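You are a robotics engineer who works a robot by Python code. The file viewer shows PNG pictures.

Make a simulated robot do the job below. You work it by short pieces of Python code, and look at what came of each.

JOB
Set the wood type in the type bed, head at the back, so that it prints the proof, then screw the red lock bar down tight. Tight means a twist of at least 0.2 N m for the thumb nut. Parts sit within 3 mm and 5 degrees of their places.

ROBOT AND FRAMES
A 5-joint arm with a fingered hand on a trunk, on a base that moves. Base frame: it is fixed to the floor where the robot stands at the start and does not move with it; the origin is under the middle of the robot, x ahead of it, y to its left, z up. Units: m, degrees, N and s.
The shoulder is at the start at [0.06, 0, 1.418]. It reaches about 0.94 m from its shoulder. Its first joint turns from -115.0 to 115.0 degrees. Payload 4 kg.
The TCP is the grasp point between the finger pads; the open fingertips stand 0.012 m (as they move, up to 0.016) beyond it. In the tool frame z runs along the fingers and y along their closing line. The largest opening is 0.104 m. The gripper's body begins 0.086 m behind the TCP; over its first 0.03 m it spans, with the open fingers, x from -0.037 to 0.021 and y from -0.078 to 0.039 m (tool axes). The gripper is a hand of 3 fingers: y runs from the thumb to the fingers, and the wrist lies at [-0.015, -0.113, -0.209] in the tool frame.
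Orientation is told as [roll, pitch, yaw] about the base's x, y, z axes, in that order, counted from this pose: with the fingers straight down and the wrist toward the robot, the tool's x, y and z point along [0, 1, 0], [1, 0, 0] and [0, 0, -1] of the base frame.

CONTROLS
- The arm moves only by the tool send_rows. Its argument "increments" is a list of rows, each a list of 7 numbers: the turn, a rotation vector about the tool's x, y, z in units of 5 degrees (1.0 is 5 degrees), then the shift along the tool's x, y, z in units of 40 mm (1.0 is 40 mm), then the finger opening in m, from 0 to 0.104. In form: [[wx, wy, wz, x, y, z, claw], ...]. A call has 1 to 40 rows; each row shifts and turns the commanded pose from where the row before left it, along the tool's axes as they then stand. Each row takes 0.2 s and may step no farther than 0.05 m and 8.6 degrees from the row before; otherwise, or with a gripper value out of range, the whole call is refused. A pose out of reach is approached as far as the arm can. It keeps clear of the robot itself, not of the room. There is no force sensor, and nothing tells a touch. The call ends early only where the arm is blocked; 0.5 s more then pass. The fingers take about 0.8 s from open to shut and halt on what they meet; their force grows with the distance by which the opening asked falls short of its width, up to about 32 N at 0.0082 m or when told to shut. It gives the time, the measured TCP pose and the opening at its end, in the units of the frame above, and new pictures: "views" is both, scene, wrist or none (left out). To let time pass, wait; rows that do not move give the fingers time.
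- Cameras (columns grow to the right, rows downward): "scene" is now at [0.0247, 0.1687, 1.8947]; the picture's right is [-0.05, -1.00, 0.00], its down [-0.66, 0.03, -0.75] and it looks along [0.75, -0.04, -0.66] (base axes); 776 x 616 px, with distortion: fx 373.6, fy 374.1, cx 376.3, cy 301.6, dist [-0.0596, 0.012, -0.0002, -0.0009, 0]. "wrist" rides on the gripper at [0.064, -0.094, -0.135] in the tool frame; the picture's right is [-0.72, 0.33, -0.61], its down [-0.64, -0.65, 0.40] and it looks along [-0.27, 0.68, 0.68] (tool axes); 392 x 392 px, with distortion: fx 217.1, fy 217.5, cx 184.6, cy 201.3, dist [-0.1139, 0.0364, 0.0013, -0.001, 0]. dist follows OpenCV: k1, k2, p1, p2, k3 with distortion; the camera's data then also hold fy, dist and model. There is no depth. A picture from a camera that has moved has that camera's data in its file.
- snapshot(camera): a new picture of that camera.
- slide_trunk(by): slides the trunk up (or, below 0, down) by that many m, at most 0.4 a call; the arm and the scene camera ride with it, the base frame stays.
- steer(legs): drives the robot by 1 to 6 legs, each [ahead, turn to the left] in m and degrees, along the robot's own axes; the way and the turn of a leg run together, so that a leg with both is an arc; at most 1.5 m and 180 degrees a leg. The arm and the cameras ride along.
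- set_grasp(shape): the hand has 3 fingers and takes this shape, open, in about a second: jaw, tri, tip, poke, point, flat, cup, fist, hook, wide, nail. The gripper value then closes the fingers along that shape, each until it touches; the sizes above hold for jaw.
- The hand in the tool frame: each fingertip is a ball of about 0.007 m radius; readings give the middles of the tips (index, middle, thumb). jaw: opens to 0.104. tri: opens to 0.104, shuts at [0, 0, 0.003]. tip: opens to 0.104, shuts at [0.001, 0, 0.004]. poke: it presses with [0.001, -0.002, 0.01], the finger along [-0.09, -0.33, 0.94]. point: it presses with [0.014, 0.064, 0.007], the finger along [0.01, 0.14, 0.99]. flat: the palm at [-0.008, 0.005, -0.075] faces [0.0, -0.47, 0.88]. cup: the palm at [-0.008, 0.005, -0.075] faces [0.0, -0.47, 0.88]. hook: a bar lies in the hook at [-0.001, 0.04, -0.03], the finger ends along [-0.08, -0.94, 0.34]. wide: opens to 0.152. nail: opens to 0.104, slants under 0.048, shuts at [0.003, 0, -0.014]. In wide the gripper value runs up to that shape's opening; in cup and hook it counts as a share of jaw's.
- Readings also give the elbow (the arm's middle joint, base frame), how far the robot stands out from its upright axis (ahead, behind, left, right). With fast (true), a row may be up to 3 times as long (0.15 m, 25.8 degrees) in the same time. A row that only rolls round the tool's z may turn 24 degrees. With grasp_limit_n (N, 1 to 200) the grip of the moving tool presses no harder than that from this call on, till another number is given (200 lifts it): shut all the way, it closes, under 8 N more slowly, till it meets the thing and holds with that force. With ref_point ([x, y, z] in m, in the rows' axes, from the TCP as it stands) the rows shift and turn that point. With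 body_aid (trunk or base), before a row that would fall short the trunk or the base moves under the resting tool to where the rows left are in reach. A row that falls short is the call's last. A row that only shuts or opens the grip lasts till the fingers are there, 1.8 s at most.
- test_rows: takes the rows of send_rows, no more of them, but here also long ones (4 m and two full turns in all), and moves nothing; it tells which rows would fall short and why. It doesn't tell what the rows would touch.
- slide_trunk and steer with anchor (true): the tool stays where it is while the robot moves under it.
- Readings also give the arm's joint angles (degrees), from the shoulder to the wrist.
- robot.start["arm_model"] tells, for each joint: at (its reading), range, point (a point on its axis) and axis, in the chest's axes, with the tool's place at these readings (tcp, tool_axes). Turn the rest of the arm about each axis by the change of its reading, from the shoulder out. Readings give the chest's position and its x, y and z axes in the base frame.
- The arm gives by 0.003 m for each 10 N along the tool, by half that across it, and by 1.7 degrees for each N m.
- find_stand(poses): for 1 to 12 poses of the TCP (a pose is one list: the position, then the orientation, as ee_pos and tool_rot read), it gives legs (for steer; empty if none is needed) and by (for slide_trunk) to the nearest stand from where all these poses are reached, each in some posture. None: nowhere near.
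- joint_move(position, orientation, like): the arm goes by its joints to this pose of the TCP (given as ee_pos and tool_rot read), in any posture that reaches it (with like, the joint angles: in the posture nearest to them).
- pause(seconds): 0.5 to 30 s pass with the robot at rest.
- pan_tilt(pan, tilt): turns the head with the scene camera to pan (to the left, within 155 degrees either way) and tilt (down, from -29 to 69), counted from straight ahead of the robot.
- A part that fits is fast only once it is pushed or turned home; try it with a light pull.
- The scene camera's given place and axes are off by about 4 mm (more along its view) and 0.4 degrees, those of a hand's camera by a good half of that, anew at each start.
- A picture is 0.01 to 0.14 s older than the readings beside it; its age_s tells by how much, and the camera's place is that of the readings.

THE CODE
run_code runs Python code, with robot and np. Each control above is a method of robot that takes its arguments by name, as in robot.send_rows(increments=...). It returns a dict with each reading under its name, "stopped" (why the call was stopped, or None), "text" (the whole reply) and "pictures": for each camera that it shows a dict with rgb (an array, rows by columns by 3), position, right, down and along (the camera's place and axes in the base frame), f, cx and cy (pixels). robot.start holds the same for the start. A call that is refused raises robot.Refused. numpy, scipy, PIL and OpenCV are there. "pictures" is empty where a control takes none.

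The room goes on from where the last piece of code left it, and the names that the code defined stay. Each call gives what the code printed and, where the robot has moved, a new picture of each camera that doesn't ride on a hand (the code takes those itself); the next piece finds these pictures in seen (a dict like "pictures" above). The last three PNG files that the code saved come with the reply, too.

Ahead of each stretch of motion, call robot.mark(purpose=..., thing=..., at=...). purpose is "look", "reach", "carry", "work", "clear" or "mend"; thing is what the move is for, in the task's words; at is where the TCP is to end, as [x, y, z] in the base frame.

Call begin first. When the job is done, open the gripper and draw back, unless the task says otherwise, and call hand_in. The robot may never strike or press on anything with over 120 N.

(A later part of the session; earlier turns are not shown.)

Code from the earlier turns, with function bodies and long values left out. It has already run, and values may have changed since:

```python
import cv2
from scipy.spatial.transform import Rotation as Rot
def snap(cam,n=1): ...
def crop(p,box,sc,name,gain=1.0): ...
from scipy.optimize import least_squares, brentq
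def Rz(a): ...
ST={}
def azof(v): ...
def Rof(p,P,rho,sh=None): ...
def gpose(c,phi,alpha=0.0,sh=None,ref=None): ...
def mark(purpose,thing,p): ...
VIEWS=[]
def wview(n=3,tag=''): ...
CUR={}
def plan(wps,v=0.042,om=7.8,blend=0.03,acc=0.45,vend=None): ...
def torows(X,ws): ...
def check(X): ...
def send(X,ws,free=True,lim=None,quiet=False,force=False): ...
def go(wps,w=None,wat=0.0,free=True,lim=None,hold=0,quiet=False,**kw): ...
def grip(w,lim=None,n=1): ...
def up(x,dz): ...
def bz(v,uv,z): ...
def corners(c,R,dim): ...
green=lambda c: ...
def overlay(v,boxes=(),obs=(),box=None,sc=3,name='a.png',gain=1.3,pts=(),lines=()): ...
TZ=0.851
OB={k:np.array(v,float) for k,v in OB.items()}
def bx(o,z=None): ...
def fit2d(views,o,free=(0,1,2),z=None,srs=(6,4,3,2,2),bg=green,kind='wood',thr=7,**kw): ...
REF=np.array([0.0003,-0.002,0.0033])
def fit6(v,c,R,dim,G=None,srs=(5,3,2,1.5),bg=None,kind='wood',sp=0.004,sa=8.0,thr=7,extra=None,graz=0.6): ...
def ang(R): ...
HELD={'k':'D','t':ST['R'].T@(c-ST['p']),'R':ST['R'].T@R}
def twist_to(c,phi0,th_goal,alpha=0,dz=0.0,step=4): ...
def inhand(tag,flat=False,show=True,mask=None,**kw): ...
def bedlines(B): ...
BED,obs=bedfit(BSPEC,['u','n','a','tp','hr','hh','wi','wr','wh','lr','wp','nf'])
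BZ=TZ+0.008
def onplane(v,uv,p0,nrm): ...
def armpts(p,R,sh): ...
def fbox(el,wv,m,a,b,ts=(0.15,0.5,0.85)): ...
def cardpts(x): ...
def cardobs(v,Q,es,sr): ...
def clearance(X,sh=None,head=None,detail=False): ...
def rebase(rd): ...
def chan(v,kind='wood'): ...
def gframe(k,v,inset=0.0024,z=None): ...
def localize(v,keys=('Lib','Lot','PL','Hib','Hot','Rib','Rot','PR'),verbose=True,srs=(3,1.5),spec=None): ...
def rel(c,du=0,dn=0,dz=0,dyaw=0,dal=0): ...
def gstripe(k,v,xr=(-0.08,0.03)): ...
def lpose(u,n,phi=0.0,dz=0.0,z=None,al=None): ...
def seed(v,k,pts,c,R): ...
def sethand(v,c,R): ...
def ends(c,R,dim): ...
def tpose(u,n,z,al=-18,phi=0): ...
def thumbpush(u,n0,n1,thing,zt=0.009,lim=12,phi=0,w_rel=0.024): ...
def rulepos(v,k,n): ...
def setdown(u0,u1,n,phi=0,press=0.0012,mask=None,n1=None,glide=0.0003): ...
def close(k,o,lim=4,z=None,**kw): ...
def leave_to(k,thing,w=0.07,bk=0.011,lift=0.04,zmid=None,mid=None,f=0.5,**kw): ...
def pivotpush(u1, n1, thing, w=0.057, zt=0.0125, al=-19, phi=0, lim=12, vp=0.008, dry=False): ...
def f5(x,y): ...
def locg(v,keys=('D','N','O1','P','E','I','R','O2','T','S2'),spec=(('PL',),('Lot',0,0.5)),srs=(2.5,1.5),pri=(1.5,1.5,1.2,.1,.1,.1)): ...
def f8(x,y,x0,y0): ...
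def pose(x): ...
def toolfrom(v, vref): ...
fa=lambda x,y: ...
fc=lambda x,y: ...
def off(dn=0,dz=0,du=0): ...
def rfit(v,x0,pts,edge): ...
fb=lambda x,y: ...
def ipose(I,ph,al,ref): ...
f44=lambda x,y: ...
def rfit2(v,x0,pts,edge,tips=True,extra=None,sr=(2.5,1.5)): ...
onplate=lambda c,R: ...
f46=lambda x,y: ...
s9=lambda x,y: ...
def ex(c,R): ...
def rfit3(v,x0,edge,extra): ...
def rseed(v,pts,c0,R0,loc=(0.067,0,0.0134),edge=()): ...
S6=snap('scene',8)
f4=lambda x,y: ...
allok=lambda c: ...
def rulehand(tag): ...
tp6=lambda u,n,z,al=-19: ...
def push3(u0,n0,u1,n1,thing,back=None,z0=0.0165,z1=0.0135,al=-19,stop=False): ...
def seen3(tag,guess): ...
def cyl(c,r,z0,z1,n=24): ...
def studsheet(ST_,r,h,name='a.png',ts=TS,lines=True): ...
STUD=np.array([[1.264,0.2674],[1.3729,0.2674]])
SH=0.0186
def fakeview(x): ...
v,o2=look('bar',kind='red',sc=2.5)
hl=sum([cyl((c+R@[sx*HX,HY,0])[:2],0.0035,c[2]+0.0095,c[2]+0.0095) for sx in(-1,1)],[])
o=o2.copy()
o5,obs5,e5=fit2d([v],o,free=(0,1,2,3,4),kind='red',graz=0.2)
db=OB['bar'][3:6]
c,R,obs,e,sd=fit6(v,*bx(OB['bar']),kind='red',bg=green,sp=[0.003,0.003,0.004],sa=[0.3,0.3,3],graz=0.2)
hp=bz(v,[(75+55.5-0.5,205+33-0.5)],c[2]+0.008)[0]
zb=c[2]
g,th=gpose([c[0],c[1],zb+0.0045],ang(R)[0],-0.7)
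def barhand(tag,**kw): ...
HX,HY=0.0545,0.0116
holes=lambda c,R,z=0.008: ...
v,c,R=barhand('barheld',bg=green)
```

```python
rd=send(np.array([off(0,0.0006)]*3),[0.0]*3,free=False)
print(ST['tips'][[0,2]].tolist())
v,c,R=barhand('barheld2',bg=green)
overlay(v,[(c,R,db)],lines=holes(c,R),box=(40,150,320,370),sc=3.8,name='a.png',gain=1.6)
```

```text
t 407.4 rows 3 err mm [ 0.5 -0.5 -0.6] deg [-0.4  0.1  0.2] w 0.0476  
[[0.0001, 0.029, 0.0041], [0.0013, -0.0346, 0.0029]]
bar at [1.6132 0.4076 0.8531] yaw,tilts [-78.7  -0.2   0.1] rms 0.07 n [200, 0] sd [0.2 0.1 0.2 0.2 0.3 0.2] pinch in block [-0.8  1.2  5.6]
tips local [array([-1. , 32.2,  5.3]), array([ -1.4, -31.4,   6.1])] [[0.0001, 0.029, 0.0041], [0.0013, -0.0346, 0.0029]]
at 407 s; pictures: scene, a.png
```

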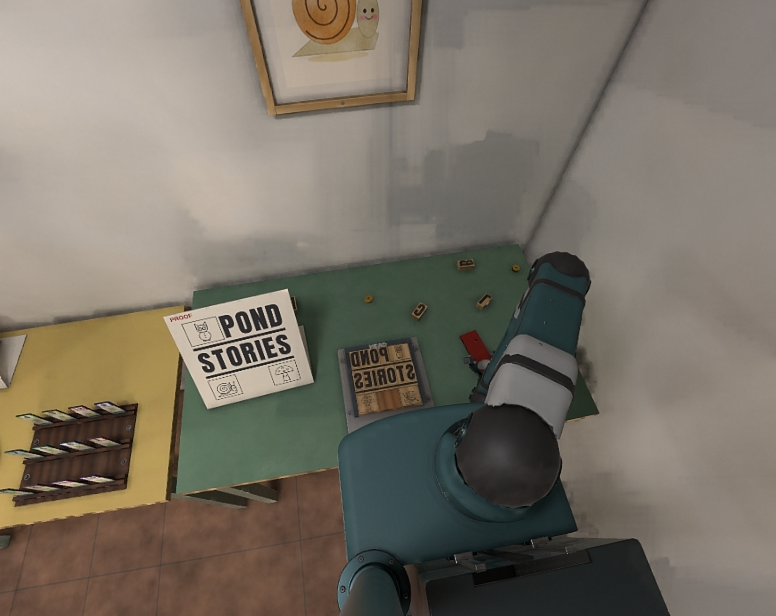

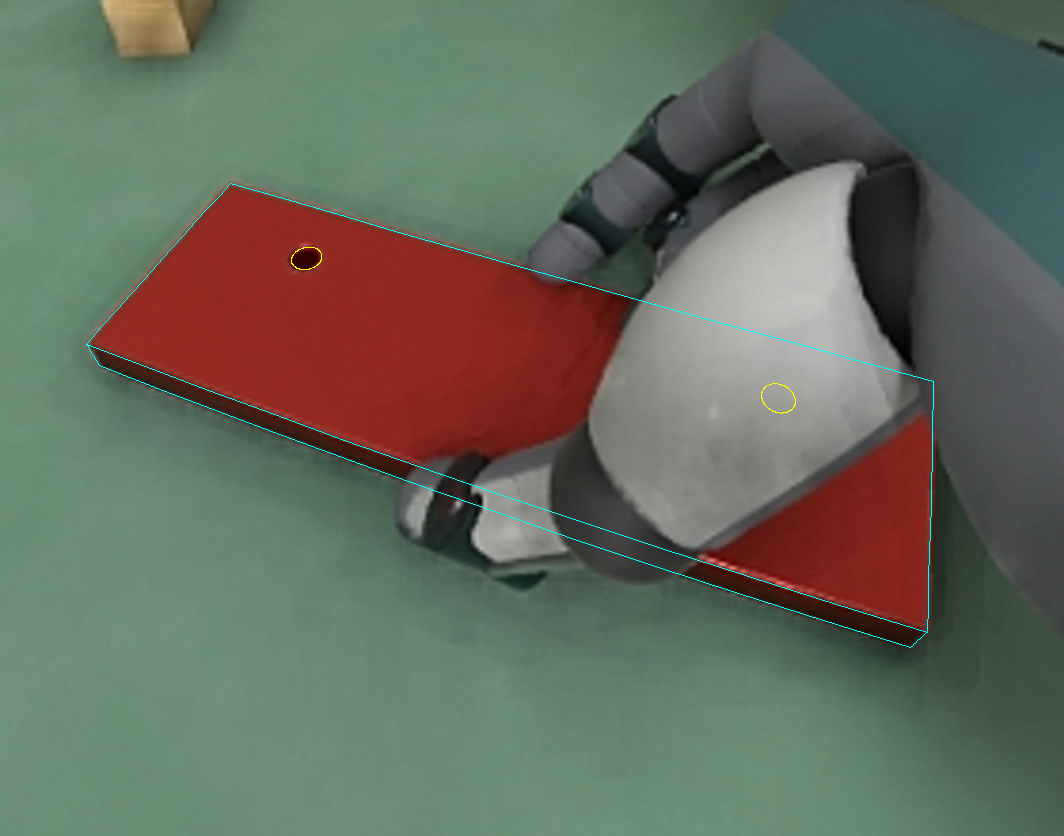

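```python
mark('carry','red lock bar',[1.3175,0.278,BZ+0.024])
print(gpose([1.3185,0.280,BZ+0.022],180,6)[1])
cc=CUR['p']+CUR['R']@REF
wp,ph1=twist_to(cc,azof(CUR['R'][:,1]),20.0,alpha=-0.7,dz=0.0); print(ph1)
go(wp,free=False,om=5,blend=0.004)
c=np.r_[(ST['p']+ST['R']@HELD['t'])[:2],0.8531]; R=Rz(ph1-1); sethand({'tp':ST['p'],'tR':ST['R']},c,R)
v,c,R=barhand('bartw',bg=green,srs=(7,5,3,2,1.5),sa=[2,3,5])
overlay(v,[(c,R,db)],lines=holes(c,R),box=(20,130,320,380),sc=3.5,name='a.png',gain=1.6)
```

```text
23.346224218453134
-62.567608363914346
t 409.3 rows 8 err mm [2.2 0.3 0.6] deg [-0.2  0.1 -0.1] w 0.0469  
bar at [1.6146 0.4085 0.8546] yaw,tilts [-66.   -0.2  -0.1] rms 0.06 n [228, 0] sd [0.2 0.1 0.1 0.2 0.2 0.1] pinch in block [-0.2  1.5  5.4]
tips local [array([-0.9, 32.5,  4.8]), array([  0.4, -31.7,   6. ])] [[-0.001, 0.029, 0.0039], [0.0019, -0.0352, 0.0028]]
at 409 s; pictures: scene, a.png
```

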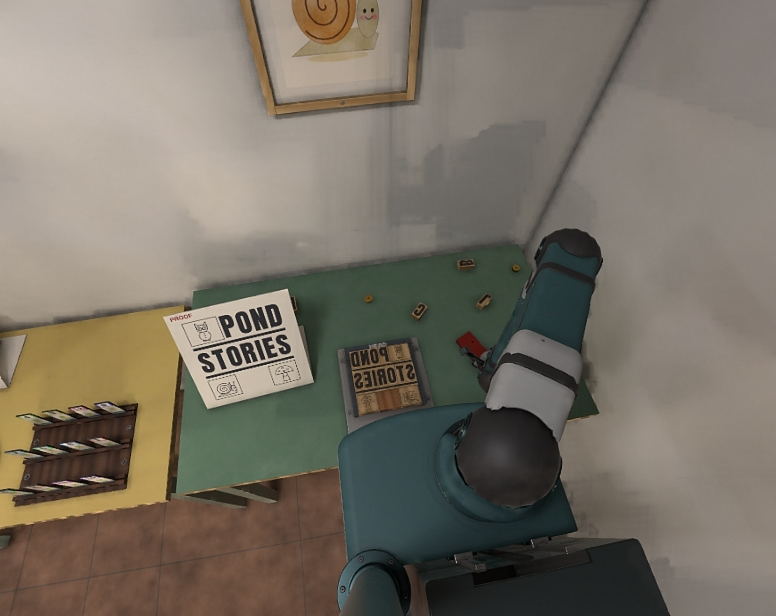

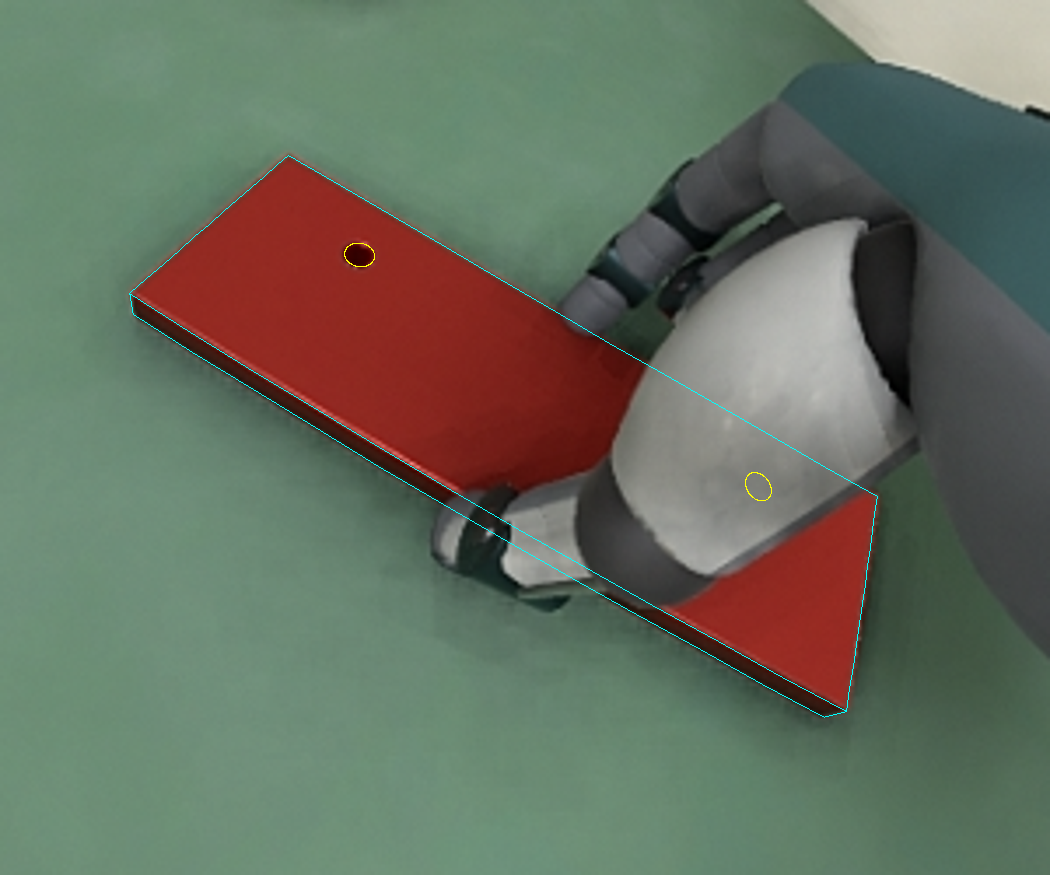

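```python
go([off(0,0.006),off(0,0.03)],v=[0.005,0.012],blend=0.002,free=False)
v,c,R=barhand('barup',bg=green,srs=(7,5,3,2,1.5),sa=[2,7,4])
overlay(v,[(c,R,db)],lines=holes(c,R),box=(20,130,320,380),sc=3.5,name='a.png',gain=1.6)
def barpose(c,tilt=0,yaw=180,sh=None):
    """bar underside middle at c, heading yaw, holes' side down by tilt; side tilt as the arm allows"""
    Rt=Rz(yaw)@Rot.from_euler('x',-tilt,degrees=True).as_matrix(); Rd=Rt@HELD['R'].T; p0=np.array(c)-Rd@HELD['t']
    def fr(x):
        R=Rof(x[:3],x[3],x[4],sh); e=np.degrees(Rot.from_matrix(Rt.T@R@HELD['R']).as_rotvec())
        return np.r_[(x[:3]+R@HELD['t']-c)*1e4,e*[3,0.1,10]]
    x=least_squares(fr,np.r_[p0,75,-140],x_scale=[.001,.001,.001,1,1]).x
    return x,ang(Rof(x[:3],x[3],x[4],sh)@HELD['R'])
for tl in (0,3,6,9): print(tl,barpose([1.3185,0.279,BZ+0.03],tl))
```

```text
t 410.9 rows 6 err mm [ 2.   1.1 -0.5] deg [-0.2  0.1  0. ] w 0.0467  
bar at [1.6159 0.4073 0.8826] yaw,tilts [-61.7   0.6  -8.4] rms 0.09 n [226, 0] sd [0.2 0.1 0.1 0.2 0.3 0.1] pinch in block [-1.7  1.3  6.6]
tips local [array([-0.4, 32.2,  5.3]), array([ -0.7, -30.7,   5.6])] [[-0.001, 0.029, 0.0039], [-0.0015, -0.0339, 0.0035]]
0 (array([   1.3184,    0.2758,    0.9004,   82.1012, -138.2168]), array([180.    ,   0.0001,  -0.1163]))
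3 (array([   1.3187,    0.2753,    0.9002,   78.5565, -138.2976]), array([179.9997,  -2.9986,  -2.0081]))
6 (array([   1.319 ,    0.2748,    0.9   ,   74.9522, -138.5403]), array([179.9996,  -5.9971,  -4.0205]))
9 (array([   1.3193,    0.2744,    0.8997,   71.3   , -138.9417]), array([179.9994,  -8.9955,  -6.1374]))
at 411 s; pictures: scene, a.png
```

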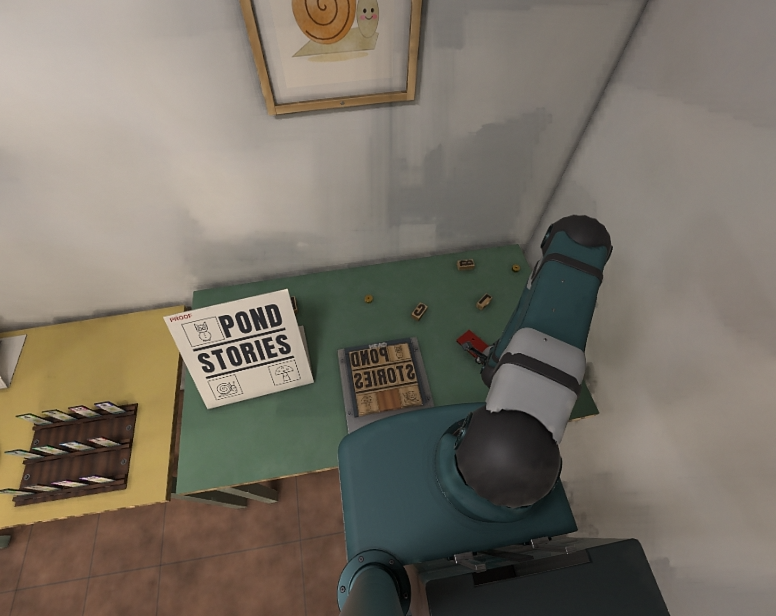

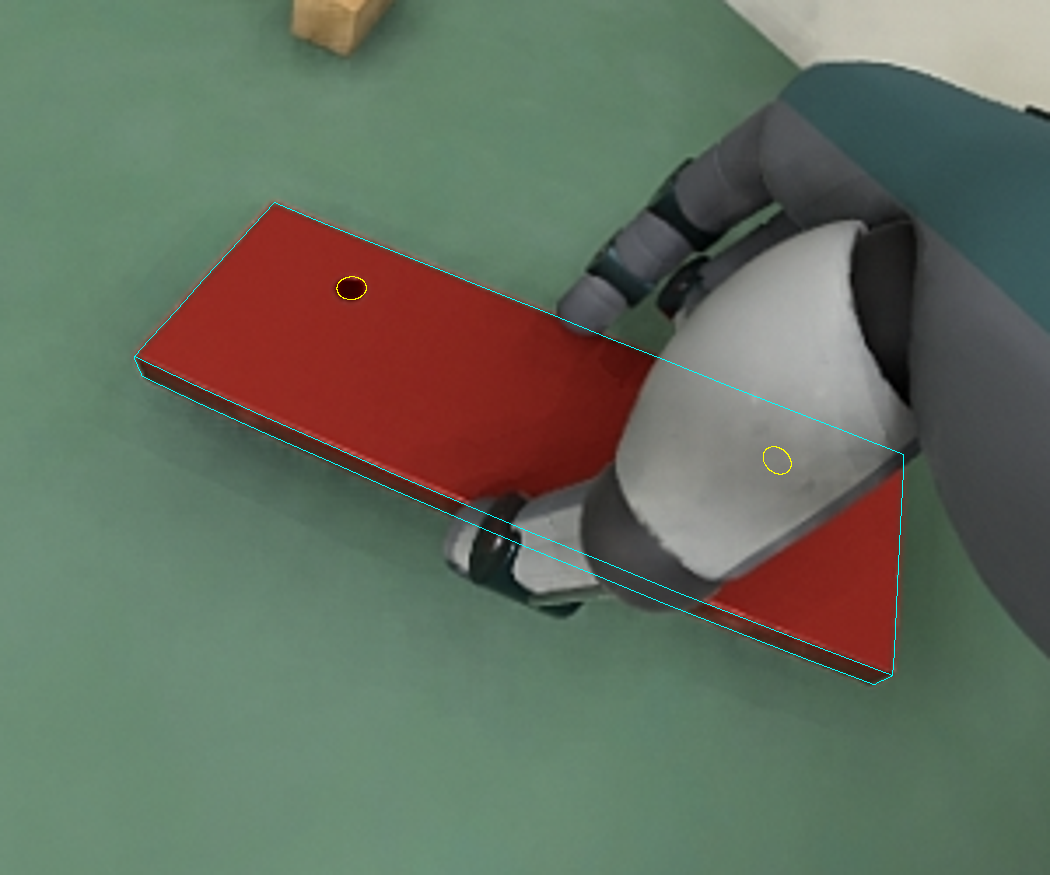

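```python
x1,t=barpose([1.3185,0.280,BZ+0.045],5); x0=CUR['X'].copy()
def tiltof(x): return np.degrees(np.arccos((Rof(x[:3],x[3],x[4])@HELD['R'])[2,2]))
from scipy.optimize import minimize_scalar
wps=[]
for f in np.linspace(0,1,11)[1:]:
    x=x0*(1-f)+x1*f
    x[2]+=0.075*np.sin(np.pi*f)**0.7 if f<1 else 0; x[1]+=0.03*np.sin(np.pi*f)
    Pb=minimize_scalar(lambda P:tiltof(np.r_[x[:3],P,x[4]]),bounds=(-30,100),method='bounded').x
    if f<1: x[3]=0.5*(x[3]+Pb)
    wps.append(x)
X,idx=plan(wps,v=0.035,om=7.5,blend=0.05); J,bad=check(X); print(len(X),bad.any(),clearance(X,detail=True))
for x,j in zip(X[::2],J[::2]):
    R_=Rof(x[:3],x[3],x[4]); C=corners(x[:3]+R_@HELD['t'],R_@HELD['R'],db); cam=x[:3]+R_@[0.066,-0.099,-0.14]; print(x.round(3),j.round(),'tilt %.0f low %.3f nmin %.3f'%(tiltof(x),C[:,2].min(),C[:,1].min()),cam.round(2))
rows=torows(X,[0.0]*len(X)); print(robot.test_rows(increments=rows)['text'][:300])
```

```text
36 False {'table': 0.037, 'wall': 0.335, 'card': 0.16, 'rwall': 0.266, 'body,wrist,cam,fore': [0.179, 0.16, 0.247, 0.178]}
[ 1.614  0.408  0.895 -4.667 29.384] [ 37.  81. 119. -62.  29.] tilt 9 low 0.872 nmin 0.319 [1.52 0.37 1.05]
[ 1.596  0.406  0.916 -2.136 19.506] [ 34.  76. 123. -59.  20.] tilt 16 low 0.882 nmin 0.321 [1.5  0.37 1.07]
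[1.576 0.403 0.935 1.751 7.99 ] [ 31.  71. 127. -53.   8.] tilt 24 low 0.891 nmin 0.329 [1.47 0.36 1.08]
[ 1.557  0.4    0.948  6.581 -2.985] [ 27.  66. 129. -46.  -3.] tilt 30 low 0.894 nmin 0.342 [1.46 0.36 1.1 ]
[  1.538   0.396   0.958  12.003 -13.515] [ 24.  63. 130. -37. -14.] tilt 36 low 0.898 nmin 0.358 [1.44 0.35 1.11]
[  1.521   0.391   0.966  17.967 -23.636] [ 20.  60. 129. -28. -24.] tilt 40 low 0.903 nmin 0.345 [1.43 0.34 1.12]
[  1.504   0.386   0.971  24.398 -33.395] [ 17.  58. 128. -19. -33.] tilt 43 low 0.909 nmin 0.321 [1.43 0.34 1.13]
[  1.487   0.38    0.975  31.085 -42.897] [ 13.  57. 126.  -9. -43.] tilt 45 low 0.917 nmin 0.301 [1.42 0.34 1.14]
[  1.471   0.373   0.978  37.876 -52.228] [  9.  58. 123.  -0. -52.] tilt 45 low 0.926 nmin 0.285 [1.42 0.34 1.15]
[  1.454   0.366   0.979  44.461 -61.532] [  5.  59. 121.   8. -62.] tilt 44 low 0.935 nmin 0.275 [1.41 0.34 1.16]
[  1.438   0.357   0.978  50.702 -70.874] [  1.  60. 118.  15. -71.] tilt 41 low 0.944 nmin 0.268 [1.41 0.34 1.16]
[  1.421   0.348   0.975  56.402 -80.323] [ -3.  62. 117.  21. -80.] tilt 38 low 0.950 nmin 0.261 [1.41 0.34 1.16]
[  1.405   0.338   0.971  61.522 -89.883] [ -8.  64. 115.  25. -90.] tilt 33 low 0.948 nmin 0.250 [1.4  0.35 1.15]
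[  1.388   0.326   0.965  66.036 -99.549] [ -12.   66.  114.   29. -100.] tilt 28 low 0.940 nmin 0.245 [1.39 0.35 1.15]
[   1.37     0.314    0.958   70.006 -109.303] [ -17.   68.  113.   32. -109.] tilt 22 low 0.933 nmin 0.243 [1.38 0.36 1.14]
[   1.353    0.302    0.947   73.287 -119.166] [ -22.   71.  111.   34. -119.] tilt 15 low 0.926 nmin 0.244 [1.36 0.36 1.12]
[   1.336    0.289    0.932   75.166 -129.206] [ -28.   73.  111.   34. -129.] tilt 9 low 0.918 nmin 0.248 [1.34 0.36 1.1 ]
[   1.321    0.277    0.917   75.961 -137.548] [ -32.   76.  110.   34. -138.] tilt 6 low 0.901 nmin 0.252 [1.32 0.36 1.08]
every row is in reach
fingertips at the last pose, as now bent (base frame): [[1.223, -0.554, 0.909], [1.212, -0.514, 0.966], [1.259, -0.503, 0.915]]
at 411 s; pictures: scene
```

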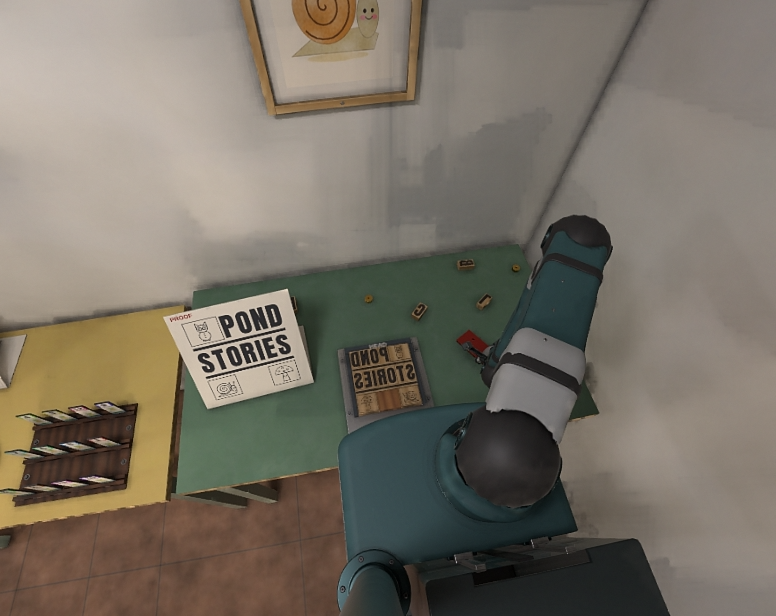

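```python
send(X,[0.0]*len(X),free=False)
v,c,R=barhand('barhover',bg=None,srs=(7,5,3,2,1.5),sa=[3,6,4])
overlay(v,[(c,R,db),bx([1.2605,0.3335,0,*OB['cut2'][3:]],BZ),bx([1.3185,0.3335,0,*OB['sp'][3:]],BZ),bx([1.377,0.3335,0,*OB['cut3'][3:]],BZ)],lines=holes(c,R)+[bedlines(BED)[k] for k in('PL','PR','PF','Rot','Lot')]+sum([cyl(s,0.003,BZ,BZ+SH) for s in STUD],[]),sc=2.7,name='a.png',gain=1.4)
```

```text
t 418.8 rows 36 err mm [ 2.1 -1.6  1.3] deg [-0.2  0.4  0.4] w 0.0  
bar at [1.3209 0.2783 0.9072] yaw,tilts [177.9  -3.9  -3.2] rms 0.13 n [27, 0] sd [2.5 3.  2.  2.8 3.6 1.5] pinch in block [-1.5  1.2  6.6]
tips local [array([-4.7,  6.5,  7.5]), array([-1.5, -2.6,  6.5])] [[0.0035, 0.0034, 0.0038], [0.0004, -0.0058, 0.0035]]
at 419 s; pictures: scene, a.png
```

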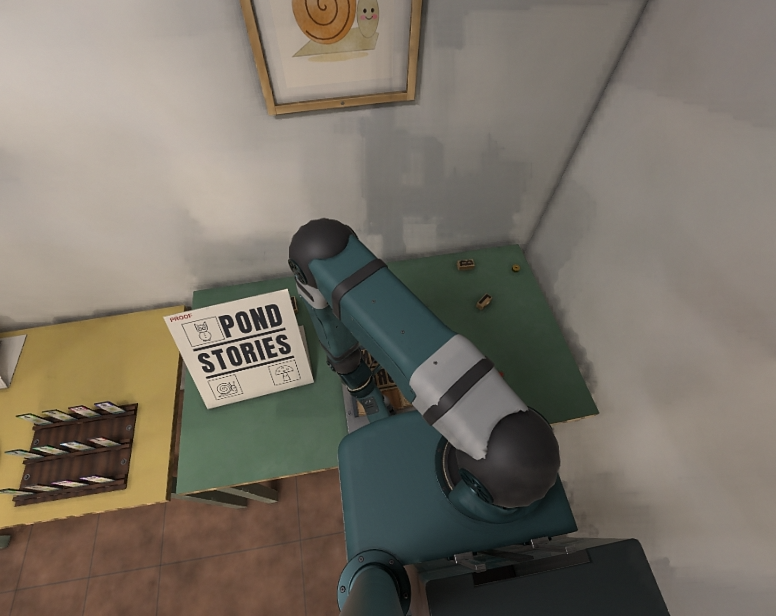

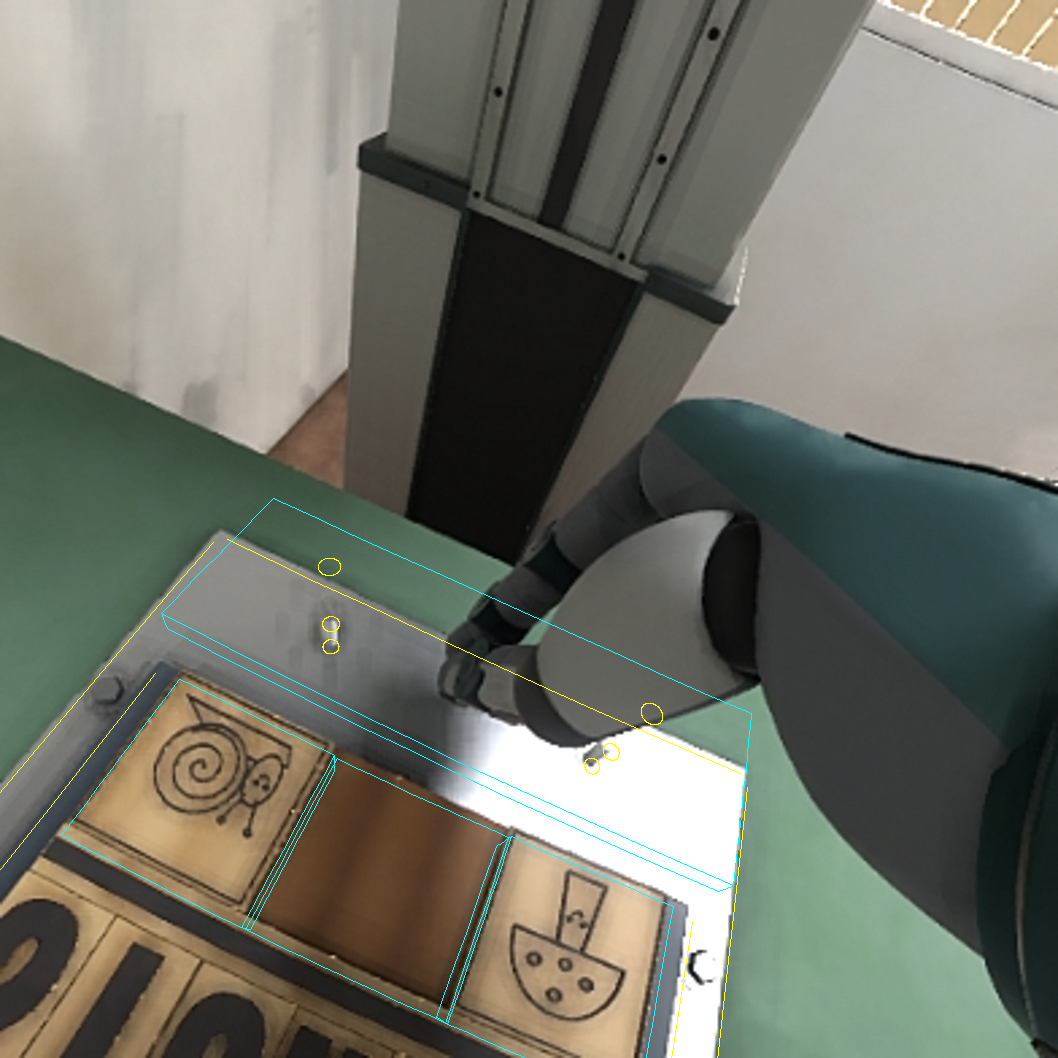

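```python
S8=snap('scene',6); crop(S8,(280,230,620,480),3.3,'b.png',1.6)
f=S8['rgbf']; m=(f[...,0]>1.9*f[...,1])&(f[...,0]>45)
n_,lab,st,ce=cv2.connectedComponentsWithStats(m.astype(np.uint8)); print([(ce[i].round(),st[i,4]) for i in range(1,n_) if st[i,4]>2])
crop(v,(0,0,392,392),2.5,'a.png',1.8)
```

```text
[(array([343.,  27.]), np.int32(7)), (array([501., 374.]), np.int32(5))]
at 419 s; pictures: b.png, a.png
```

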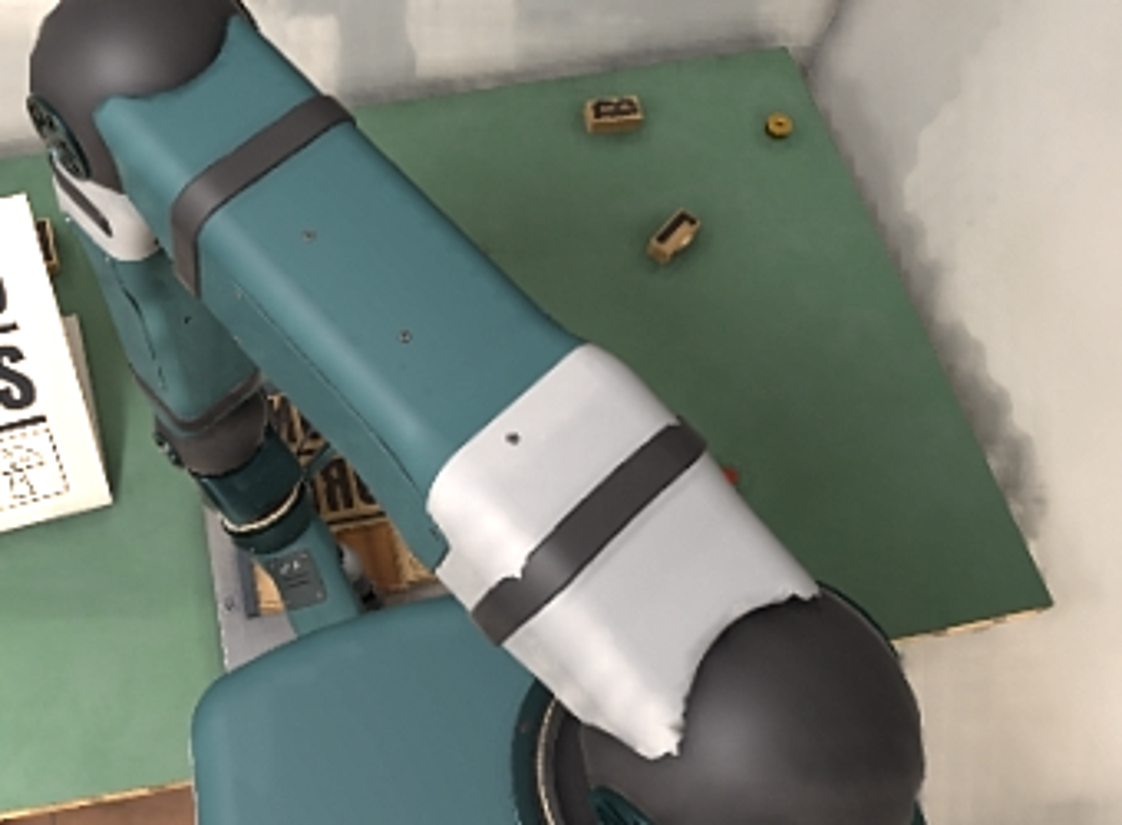

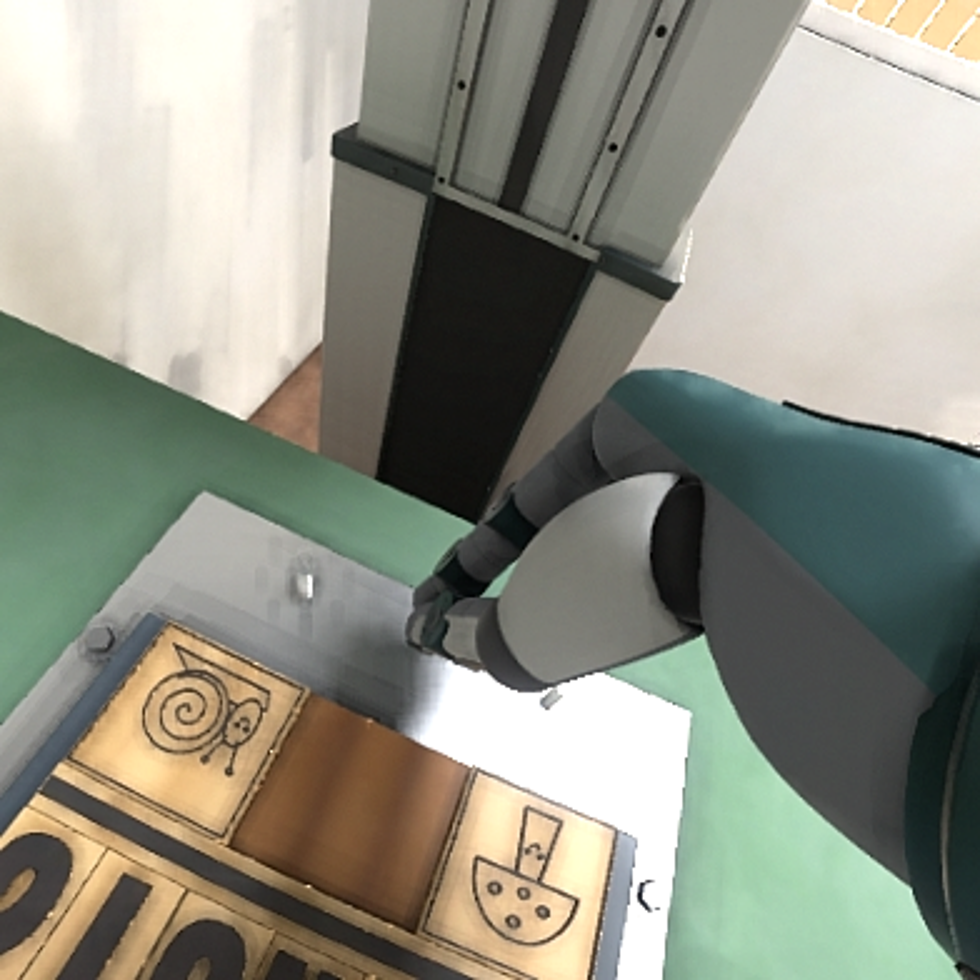

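```python
S8['d']=None; print(bz(S8,[(502,374)],TZ+0.008))
x1=np.array([1.555,0.37,0.965,62,-150.])
wps=[up(CUR['X'],0.03),x1]; X,_=plan(wps,blend=0.025); print(check(X)[1].any(),clearance(X),check(X)[0][-1])
mark('mend','red lock bar',x1)
go(wps,blend=0.025,w=0.068,wat=0.5,lim=12)
v=wview(3,'barlost'); overlay(v,[],sc=2.5,name='a.png',gain=1.4)
```

```text
[[1.6537 0.3538 0.8604]]
False {'table': 0.059, 'wall': 0.326, 'card': 0.164, 'rwall': 0.302} [  22.015    63.8953  108.2452   32.8095 -150.    ]
t 421.7 rows 10 err mm [1.  0.3 1.9] deg [-0.2  0.3  0.6] w 0.0675
at 422 s; pictures: scene, a.png
```

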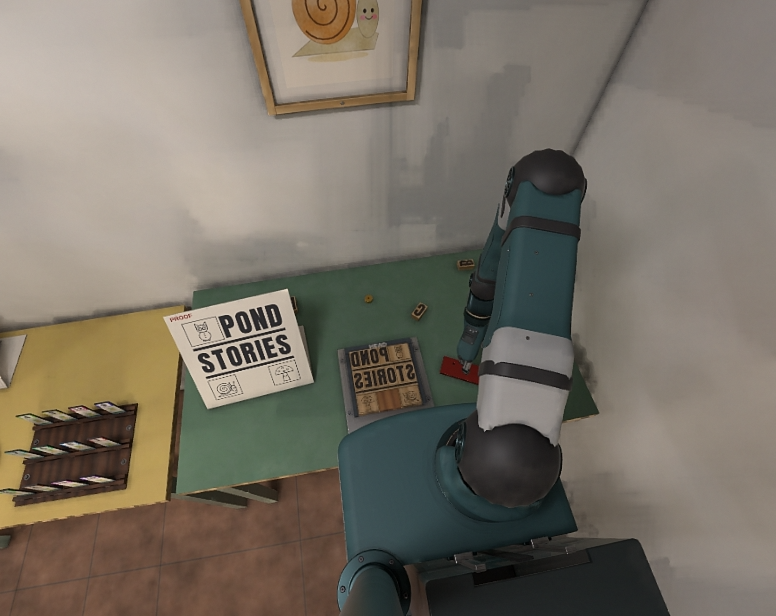

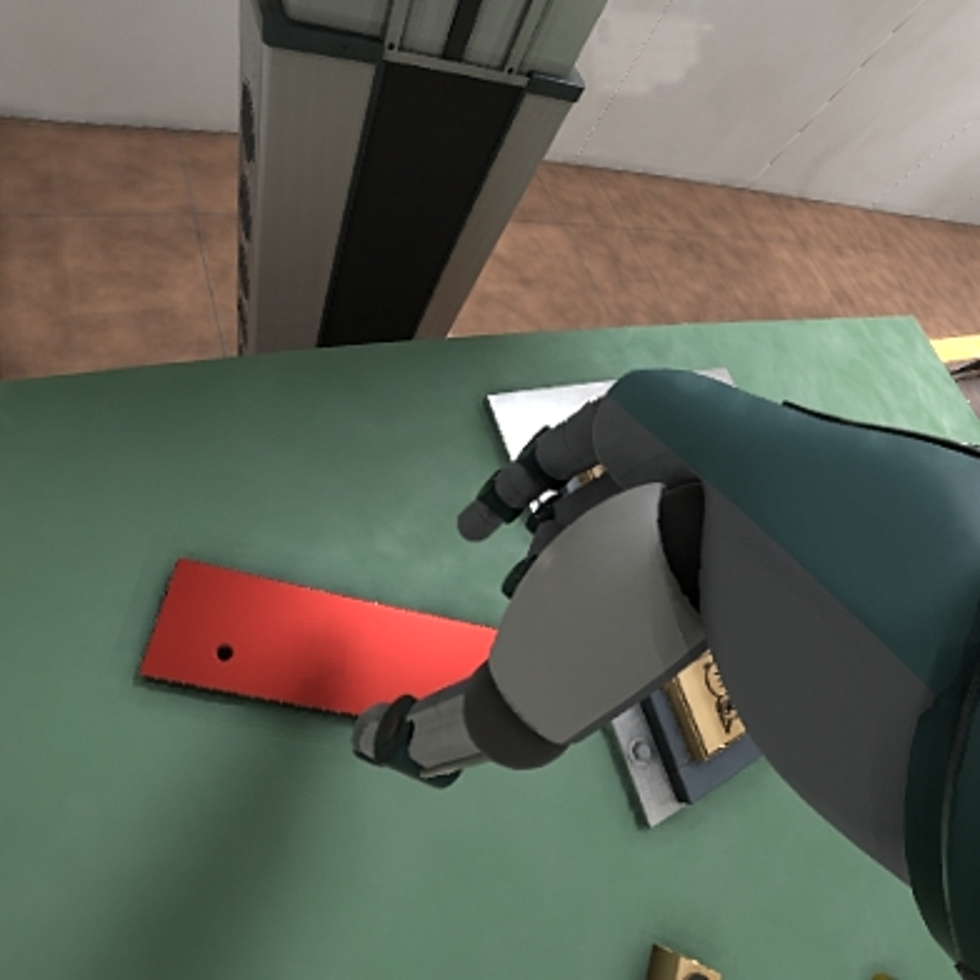

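```python
P4=bz(v,[(180/2.5-.5,559/2.5-.5),(140/2.5-.5,677/2.5-.5),(495/2.5-.5,630/2.5-.5),(225/2.5-.5,653/2.5-.5)],TZ+0.008); print(P4)
ex_=P4[0]-P4[2]; ex_/=np.linalg.norm(ex_); yaw=np.degrees(np.arctan2(ex_[1],ex_[0])); cen=(P4[0]+P4[1])/2-ex_*0.086
o,obs,e=fit2d([v],[cen[0],cen[1],yaw,*db],kind='red',graz=0.2); print(o,e); OB['bar']=o
c,R,_=bx(o); print('hole local',R.T@(P4[3]-c))
overlay(v,[bx(o)],obs,lines=holes(c,R),sc=2.5)
def rotabout(o,px,d):
    p=np.r_[o[:2],0]+Rz(o[2])@[px,0,0]; c=p+Rz(d)@(np.r_[o[:2],0]-p); return np.r_[c[:2],o[2]+d,o[3:]]
for dA in (35,45):
    for piv in (0.086,0.05):
        a=rotabout(o,-piv,dA); b=rotabout(a,piv,122-a[2]); print(dA,piv,a[:3],b[:3],gpose([b[0],b[1],TZ+0.006],b[2]-180)[1])
print(gpose([1.3185,0.279,BZ+0.022],0,-6)[1])
```

```text
[[1.6325 0.3038 0.8604]
 [1.6583 0.3517 0.8604]
 [1.4905 0.3806 0.8604]
 [1.6223 0.3518 0.8604]]
[  1.5697   0.3678 -28.5665   0.172    0.0535   0.008 ] 0.18531640228141702
hole local [0.0538 0.0111 0.008 ]
35 0.086 [1.5797 0.4185 6.4335] [  1.7107   0.3552 122.    ] 4.6715143580558784
35 0.05 [1.5755 0.3973 6.4335] [  1.6517   0.3605 122.    ] 8.980609716570946
45 0.086 [ 1.5767  0.4332 16.4335] [  1.7047   0.3846 122.    ] 7.158478455897403
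45 0.05 [ 1.5738  0.4058 16.4335] [  1.6482   0.3776 122.    ] 10.559597695351357
12.421931027075317
at 422 s; pictures: a.png
```

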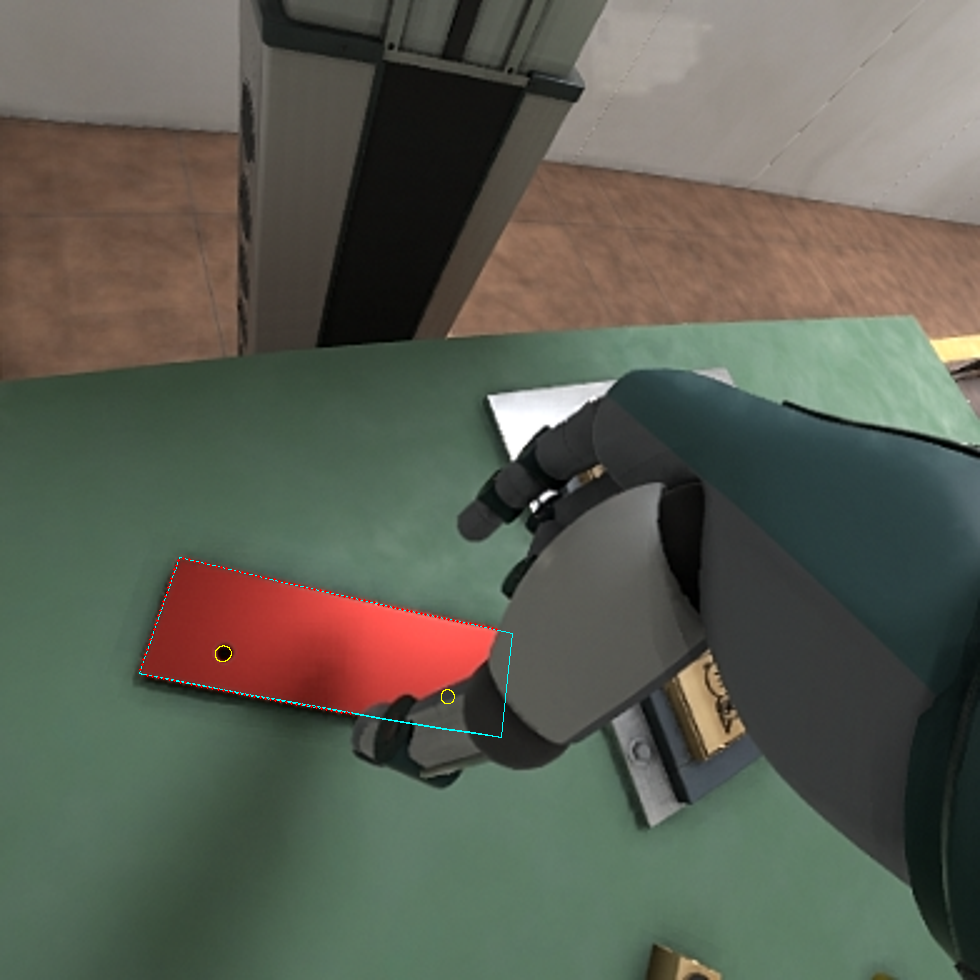

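```python
TI68=np.array([0.0002,0.0412,0.004])
def fpose(pt,P,rho,ref):
    p=np.array(pt,float)
    for _ in range(8): p=np.array(pt)-Rof(p,P,rho)@ref
    return np.r_[p,P,rho]
def arcpts(o,loc,piv,d0,d1,z,step=7.5):
    p=np.r_[o[:2],0]+Rz(o[2])@[piv,0,0]; q=np.r_[o[:2],0]+Rz(o[2])@[loc[0],loc[1],0]
    return [p+Rz(d)@(q-p)+[0,0,z] for d in np.linspace(d0,d1,max(2,int(abs(d1-d0)/step)+1))]
zp=TZ+0.0095
pts=arcpts(o,(0.070,-0.0335),-0.07,-4,46,zp)
wps=[fpose(pts[0]+[0,0,0.03],58,-152,TI68)]+[fpose(p,58,-152,TI68) for p in pts]
for x in wps[::3]: R_=Rof(x[:3],x[3],x[4]); print(x,(x[:3]+R_@TI68).round(3),(x[:3]+R_@[0,-0.042,0.003]).round(3))
X,idx=plan(wps,v=[0.035,0.012,0.014],blend=[0.02,0.002]+[0.01]*10); print(len(X),check(X)[1].any(),clearance(X))
mark('mend','red lock bar',wps[-1])
send(X,[0.068]*len(X),free=False)
v=wview(3,'barA'); oa=rotabout(o,-0.07,46)
overlay(v,[bx(oa)],sc=2.5); print(ST['p']+ST['R']@ST['tips'][0],ST['tips'][0])
```

```text
[   1.6422    0.3147    0.9083   58.     -152.    ] [1.608 0.298 0.892] [1.679 0.332 0.918]
[   1.6675    0.3479    0.8783   58.     -152.    ] [1.634 0.331 0.862] [1.705 0.365 0.888]
[   1.6844    0.4097    0.8783   58.     -152.    ] [1.652 0.39  0.862] [1.72  0.429 0.888]
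18 False {'table': 0.004, 'wall': 0.281, 'card': 0.398, 'rwall': 0.176}
t 425.7 rows 18 err mm [-1.6  0.5 -0.6] deg [-0.1  0.1 -0.1] w 0.0675  
[1.6506 0.4125 0.8618] [-0.0002  0.0403  0.0037]
at 426 s; pictures: scene, a.png
```

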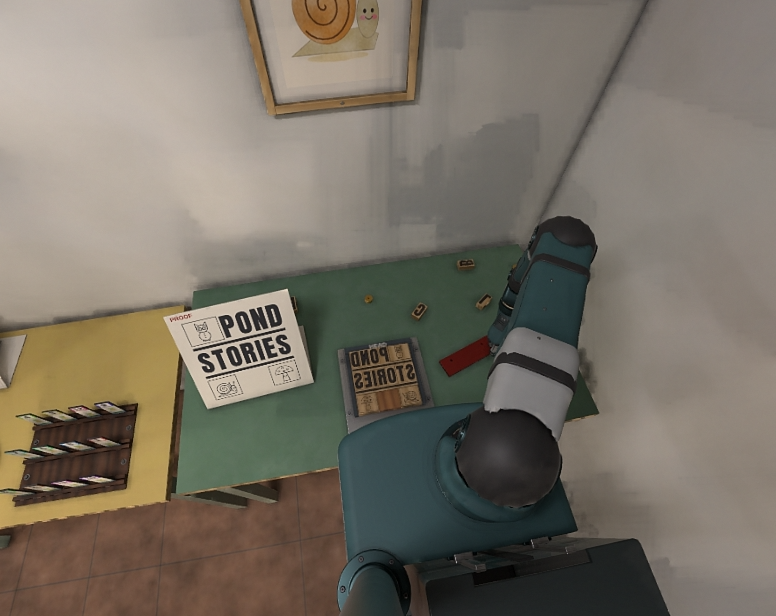

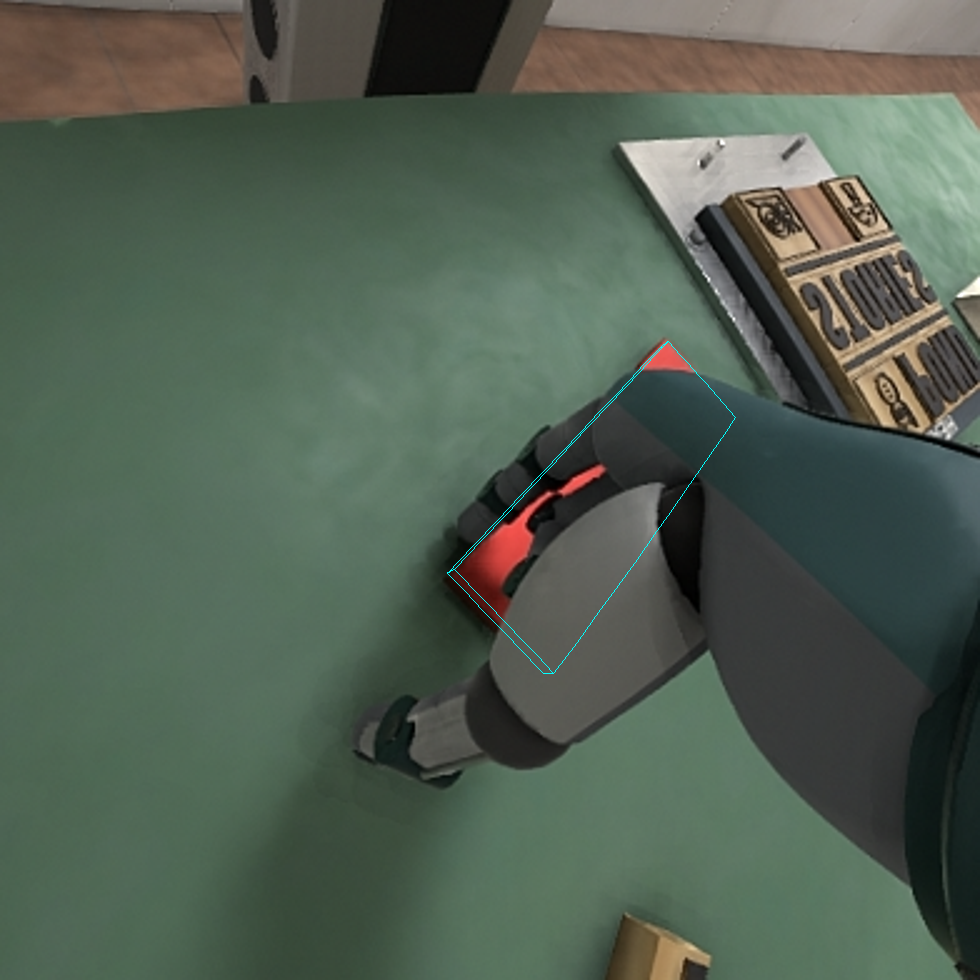

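```python
S9=snap('scene',4); S9['d']=S6['d']
oa,obs,e=fit2d([v],oa,kind='red',graz=0.2,bg=green); print(oa,e,len(obs[0])); 
o_,obs,e=fit2d([S9],oa,kind='red',graz=0.2,bg=green); print(o_,e)
pts=arcpts(oa,(-0.070,0.0335),0.07,-4,119.5-oa[2],zp)
b=CUR['X'].copy(); b[:3]+=[0.002,-0.006,0.003]
st=fpose(pts[0]+[0,0,0.03],20,-25,TI68); m=(up(b,0.04)+st)/2; m[2]=0.94
wps=[b,up(b,0.04),m,st]+[fpose(p,20,-25,TI68) for p in pts]
X,idx=plan(wps,v=[0.008,0.02,0.035,0.035,0.012,0.016],blend=[0.002,0.02,0.1,0.015,0.002]+[0.01]*20); print(len(X),check(X)[1].any(),clearance(X))
lows=[min((x[:3]+Rof(x[:3],x[3],x[4])@t)[2] for t in (TI68,[0,-0.042,0.003])) for x in X]; print(np.round(lows,3))
print(pts[0],pts[-1],[ (x[:3]+Rof(x[:3],x[3],x[4])@[0,-0.042,0.003]).round(3) for x in (X[-18],X[-1])])
```

```text
Traceback (most recent call last):
  File "code195", line 1, in <module>
    S9=snap('scene',4); S9['d']=S6['d']
                                ~~^^^^^
KeyError: 'd'
at 426 s; pictures: none, as the robot has not moved
```

```python
SP_=dict(spec=(('PL',),('Lot',0,0.9),('PR',0,0.7),('Hot',)),pri=(4,4,3,.3,.3,.3),srs=(2.5,2,1.5))
locg(S9,**SP_)
oa,obs,e=fit2d([v],oa,kind='red',graz=0.2,bg=green); print(oa,e,len(obs[0])); 
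o_,obs,e=fit2d([S9],oa,kind='red',graz=0.2,bg=green); print(o_,e)
pts=arcpts(oa,(-0.070,0.0335),0.07,-4,119.5-oa[2],zp)
b=CUR['X'].copy(); b[:3]+=[0.002,-0.006,0.003]
st=fpose(pts[0]+[0,0,0.03],20,-25,TI68); m=(up(b,0.04)+st)/2; m[2]=0.94
wps=[b,up(b,0.04),m,st]+[fpose(p,20,-25,TI68) for p in pts]
X,idx=plan(wps,v=[0.008,0.02,0.035,0.035,0.012,0.016],blend=[0.002,0.02,0.1,0.015,0.002]+[0.01]*20); print(len(X),check(X)[1].any(),clearance(X))
lows=[min((x[:3]+Rof(x[:3],x[3],x[4])@t)[2] for t in (TI68,[0,-0.042,0.003])) for x in X]; print(np.round(lows,3))
print(pts[0],pts[-1],[ (x[:3]+Rof(x[:3],x[3],x[4])@[0,-0.042,0.003]).round(3) for x in (X[-18],X[-1])])
```

```text
view shift [ 1.23  3.48 -6.8  -0.25 -0.03 -0.12]
[ 1.5754  0.4227 18.4395  0.172   0.0535  0.008 ] 0.127950082857256 24
[ 1.5771  0.4256 17.7501  0.172   0.0535  0.008 ] 0.5218058217862103
37 False {'table': 0.003, 'wall': 0.286, 'card': 0.32, 'rwall': 0.174}
[0.864 0.875 0.895 0.905 0.905 0.906 0.906 0.907 0.908 0.908 0.907 0.906 0.904 0.901 0.898 0.896 0.894 0.893 0.886 0.874 0.862 0.862 0.862 0.862 0.862 0.862
 0.862 0.862 0.862 0.862 0.862 0.862 0.862 0.862 0.862 0.862 0.862]
[1.4978 0.4424 0.8619] [1.6815 0.3065 0.8619] [array([1.503, 0.365, 0.905]), array([1.64 , 0.241, 0.893])]
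at 426 s; pictures: none, as the robot has not moved
```

```python
mark('mend','red lock bar',wps[-1])
send(X,[0.068]*len(X),free=False)
v=wview(3,'barB'); ob_=rotabout(oa,0.07,119.5-oa[2])
o,obs,e=fit2d([v],ob_,kind='red',graz=0.2,bg=green,srs=(9,6,4,3,2,2)); print(ob_,o,e)
overlay(v,[bx(o)],obs,lines=holes(*bx(o)[:2]),sc=2.5); print(ST['p']+ST['R']@ST['tips'][0],ST['tips'][0])
print(gpose([o[0],o[1],TZ+0.006],o[2]-180)[1])
```

```text
t 433.6 rows 37 err mm [ 0.   0.4 -0.5] deg [ 0.   0.1 -0.2] w 0.067  
[  1.6762   0.3839 119.5      0.172    0.0535   0.008 ] [  1.6745   0.384  122.1342   0.172    0.0535   0.008 ] 0.22940669546568979
[1.6815 0.3061 0.862 ] [-0.0002  0.0403  0.0037]
9.02419577902581
at 434 s; pictures: scene, a.png
```

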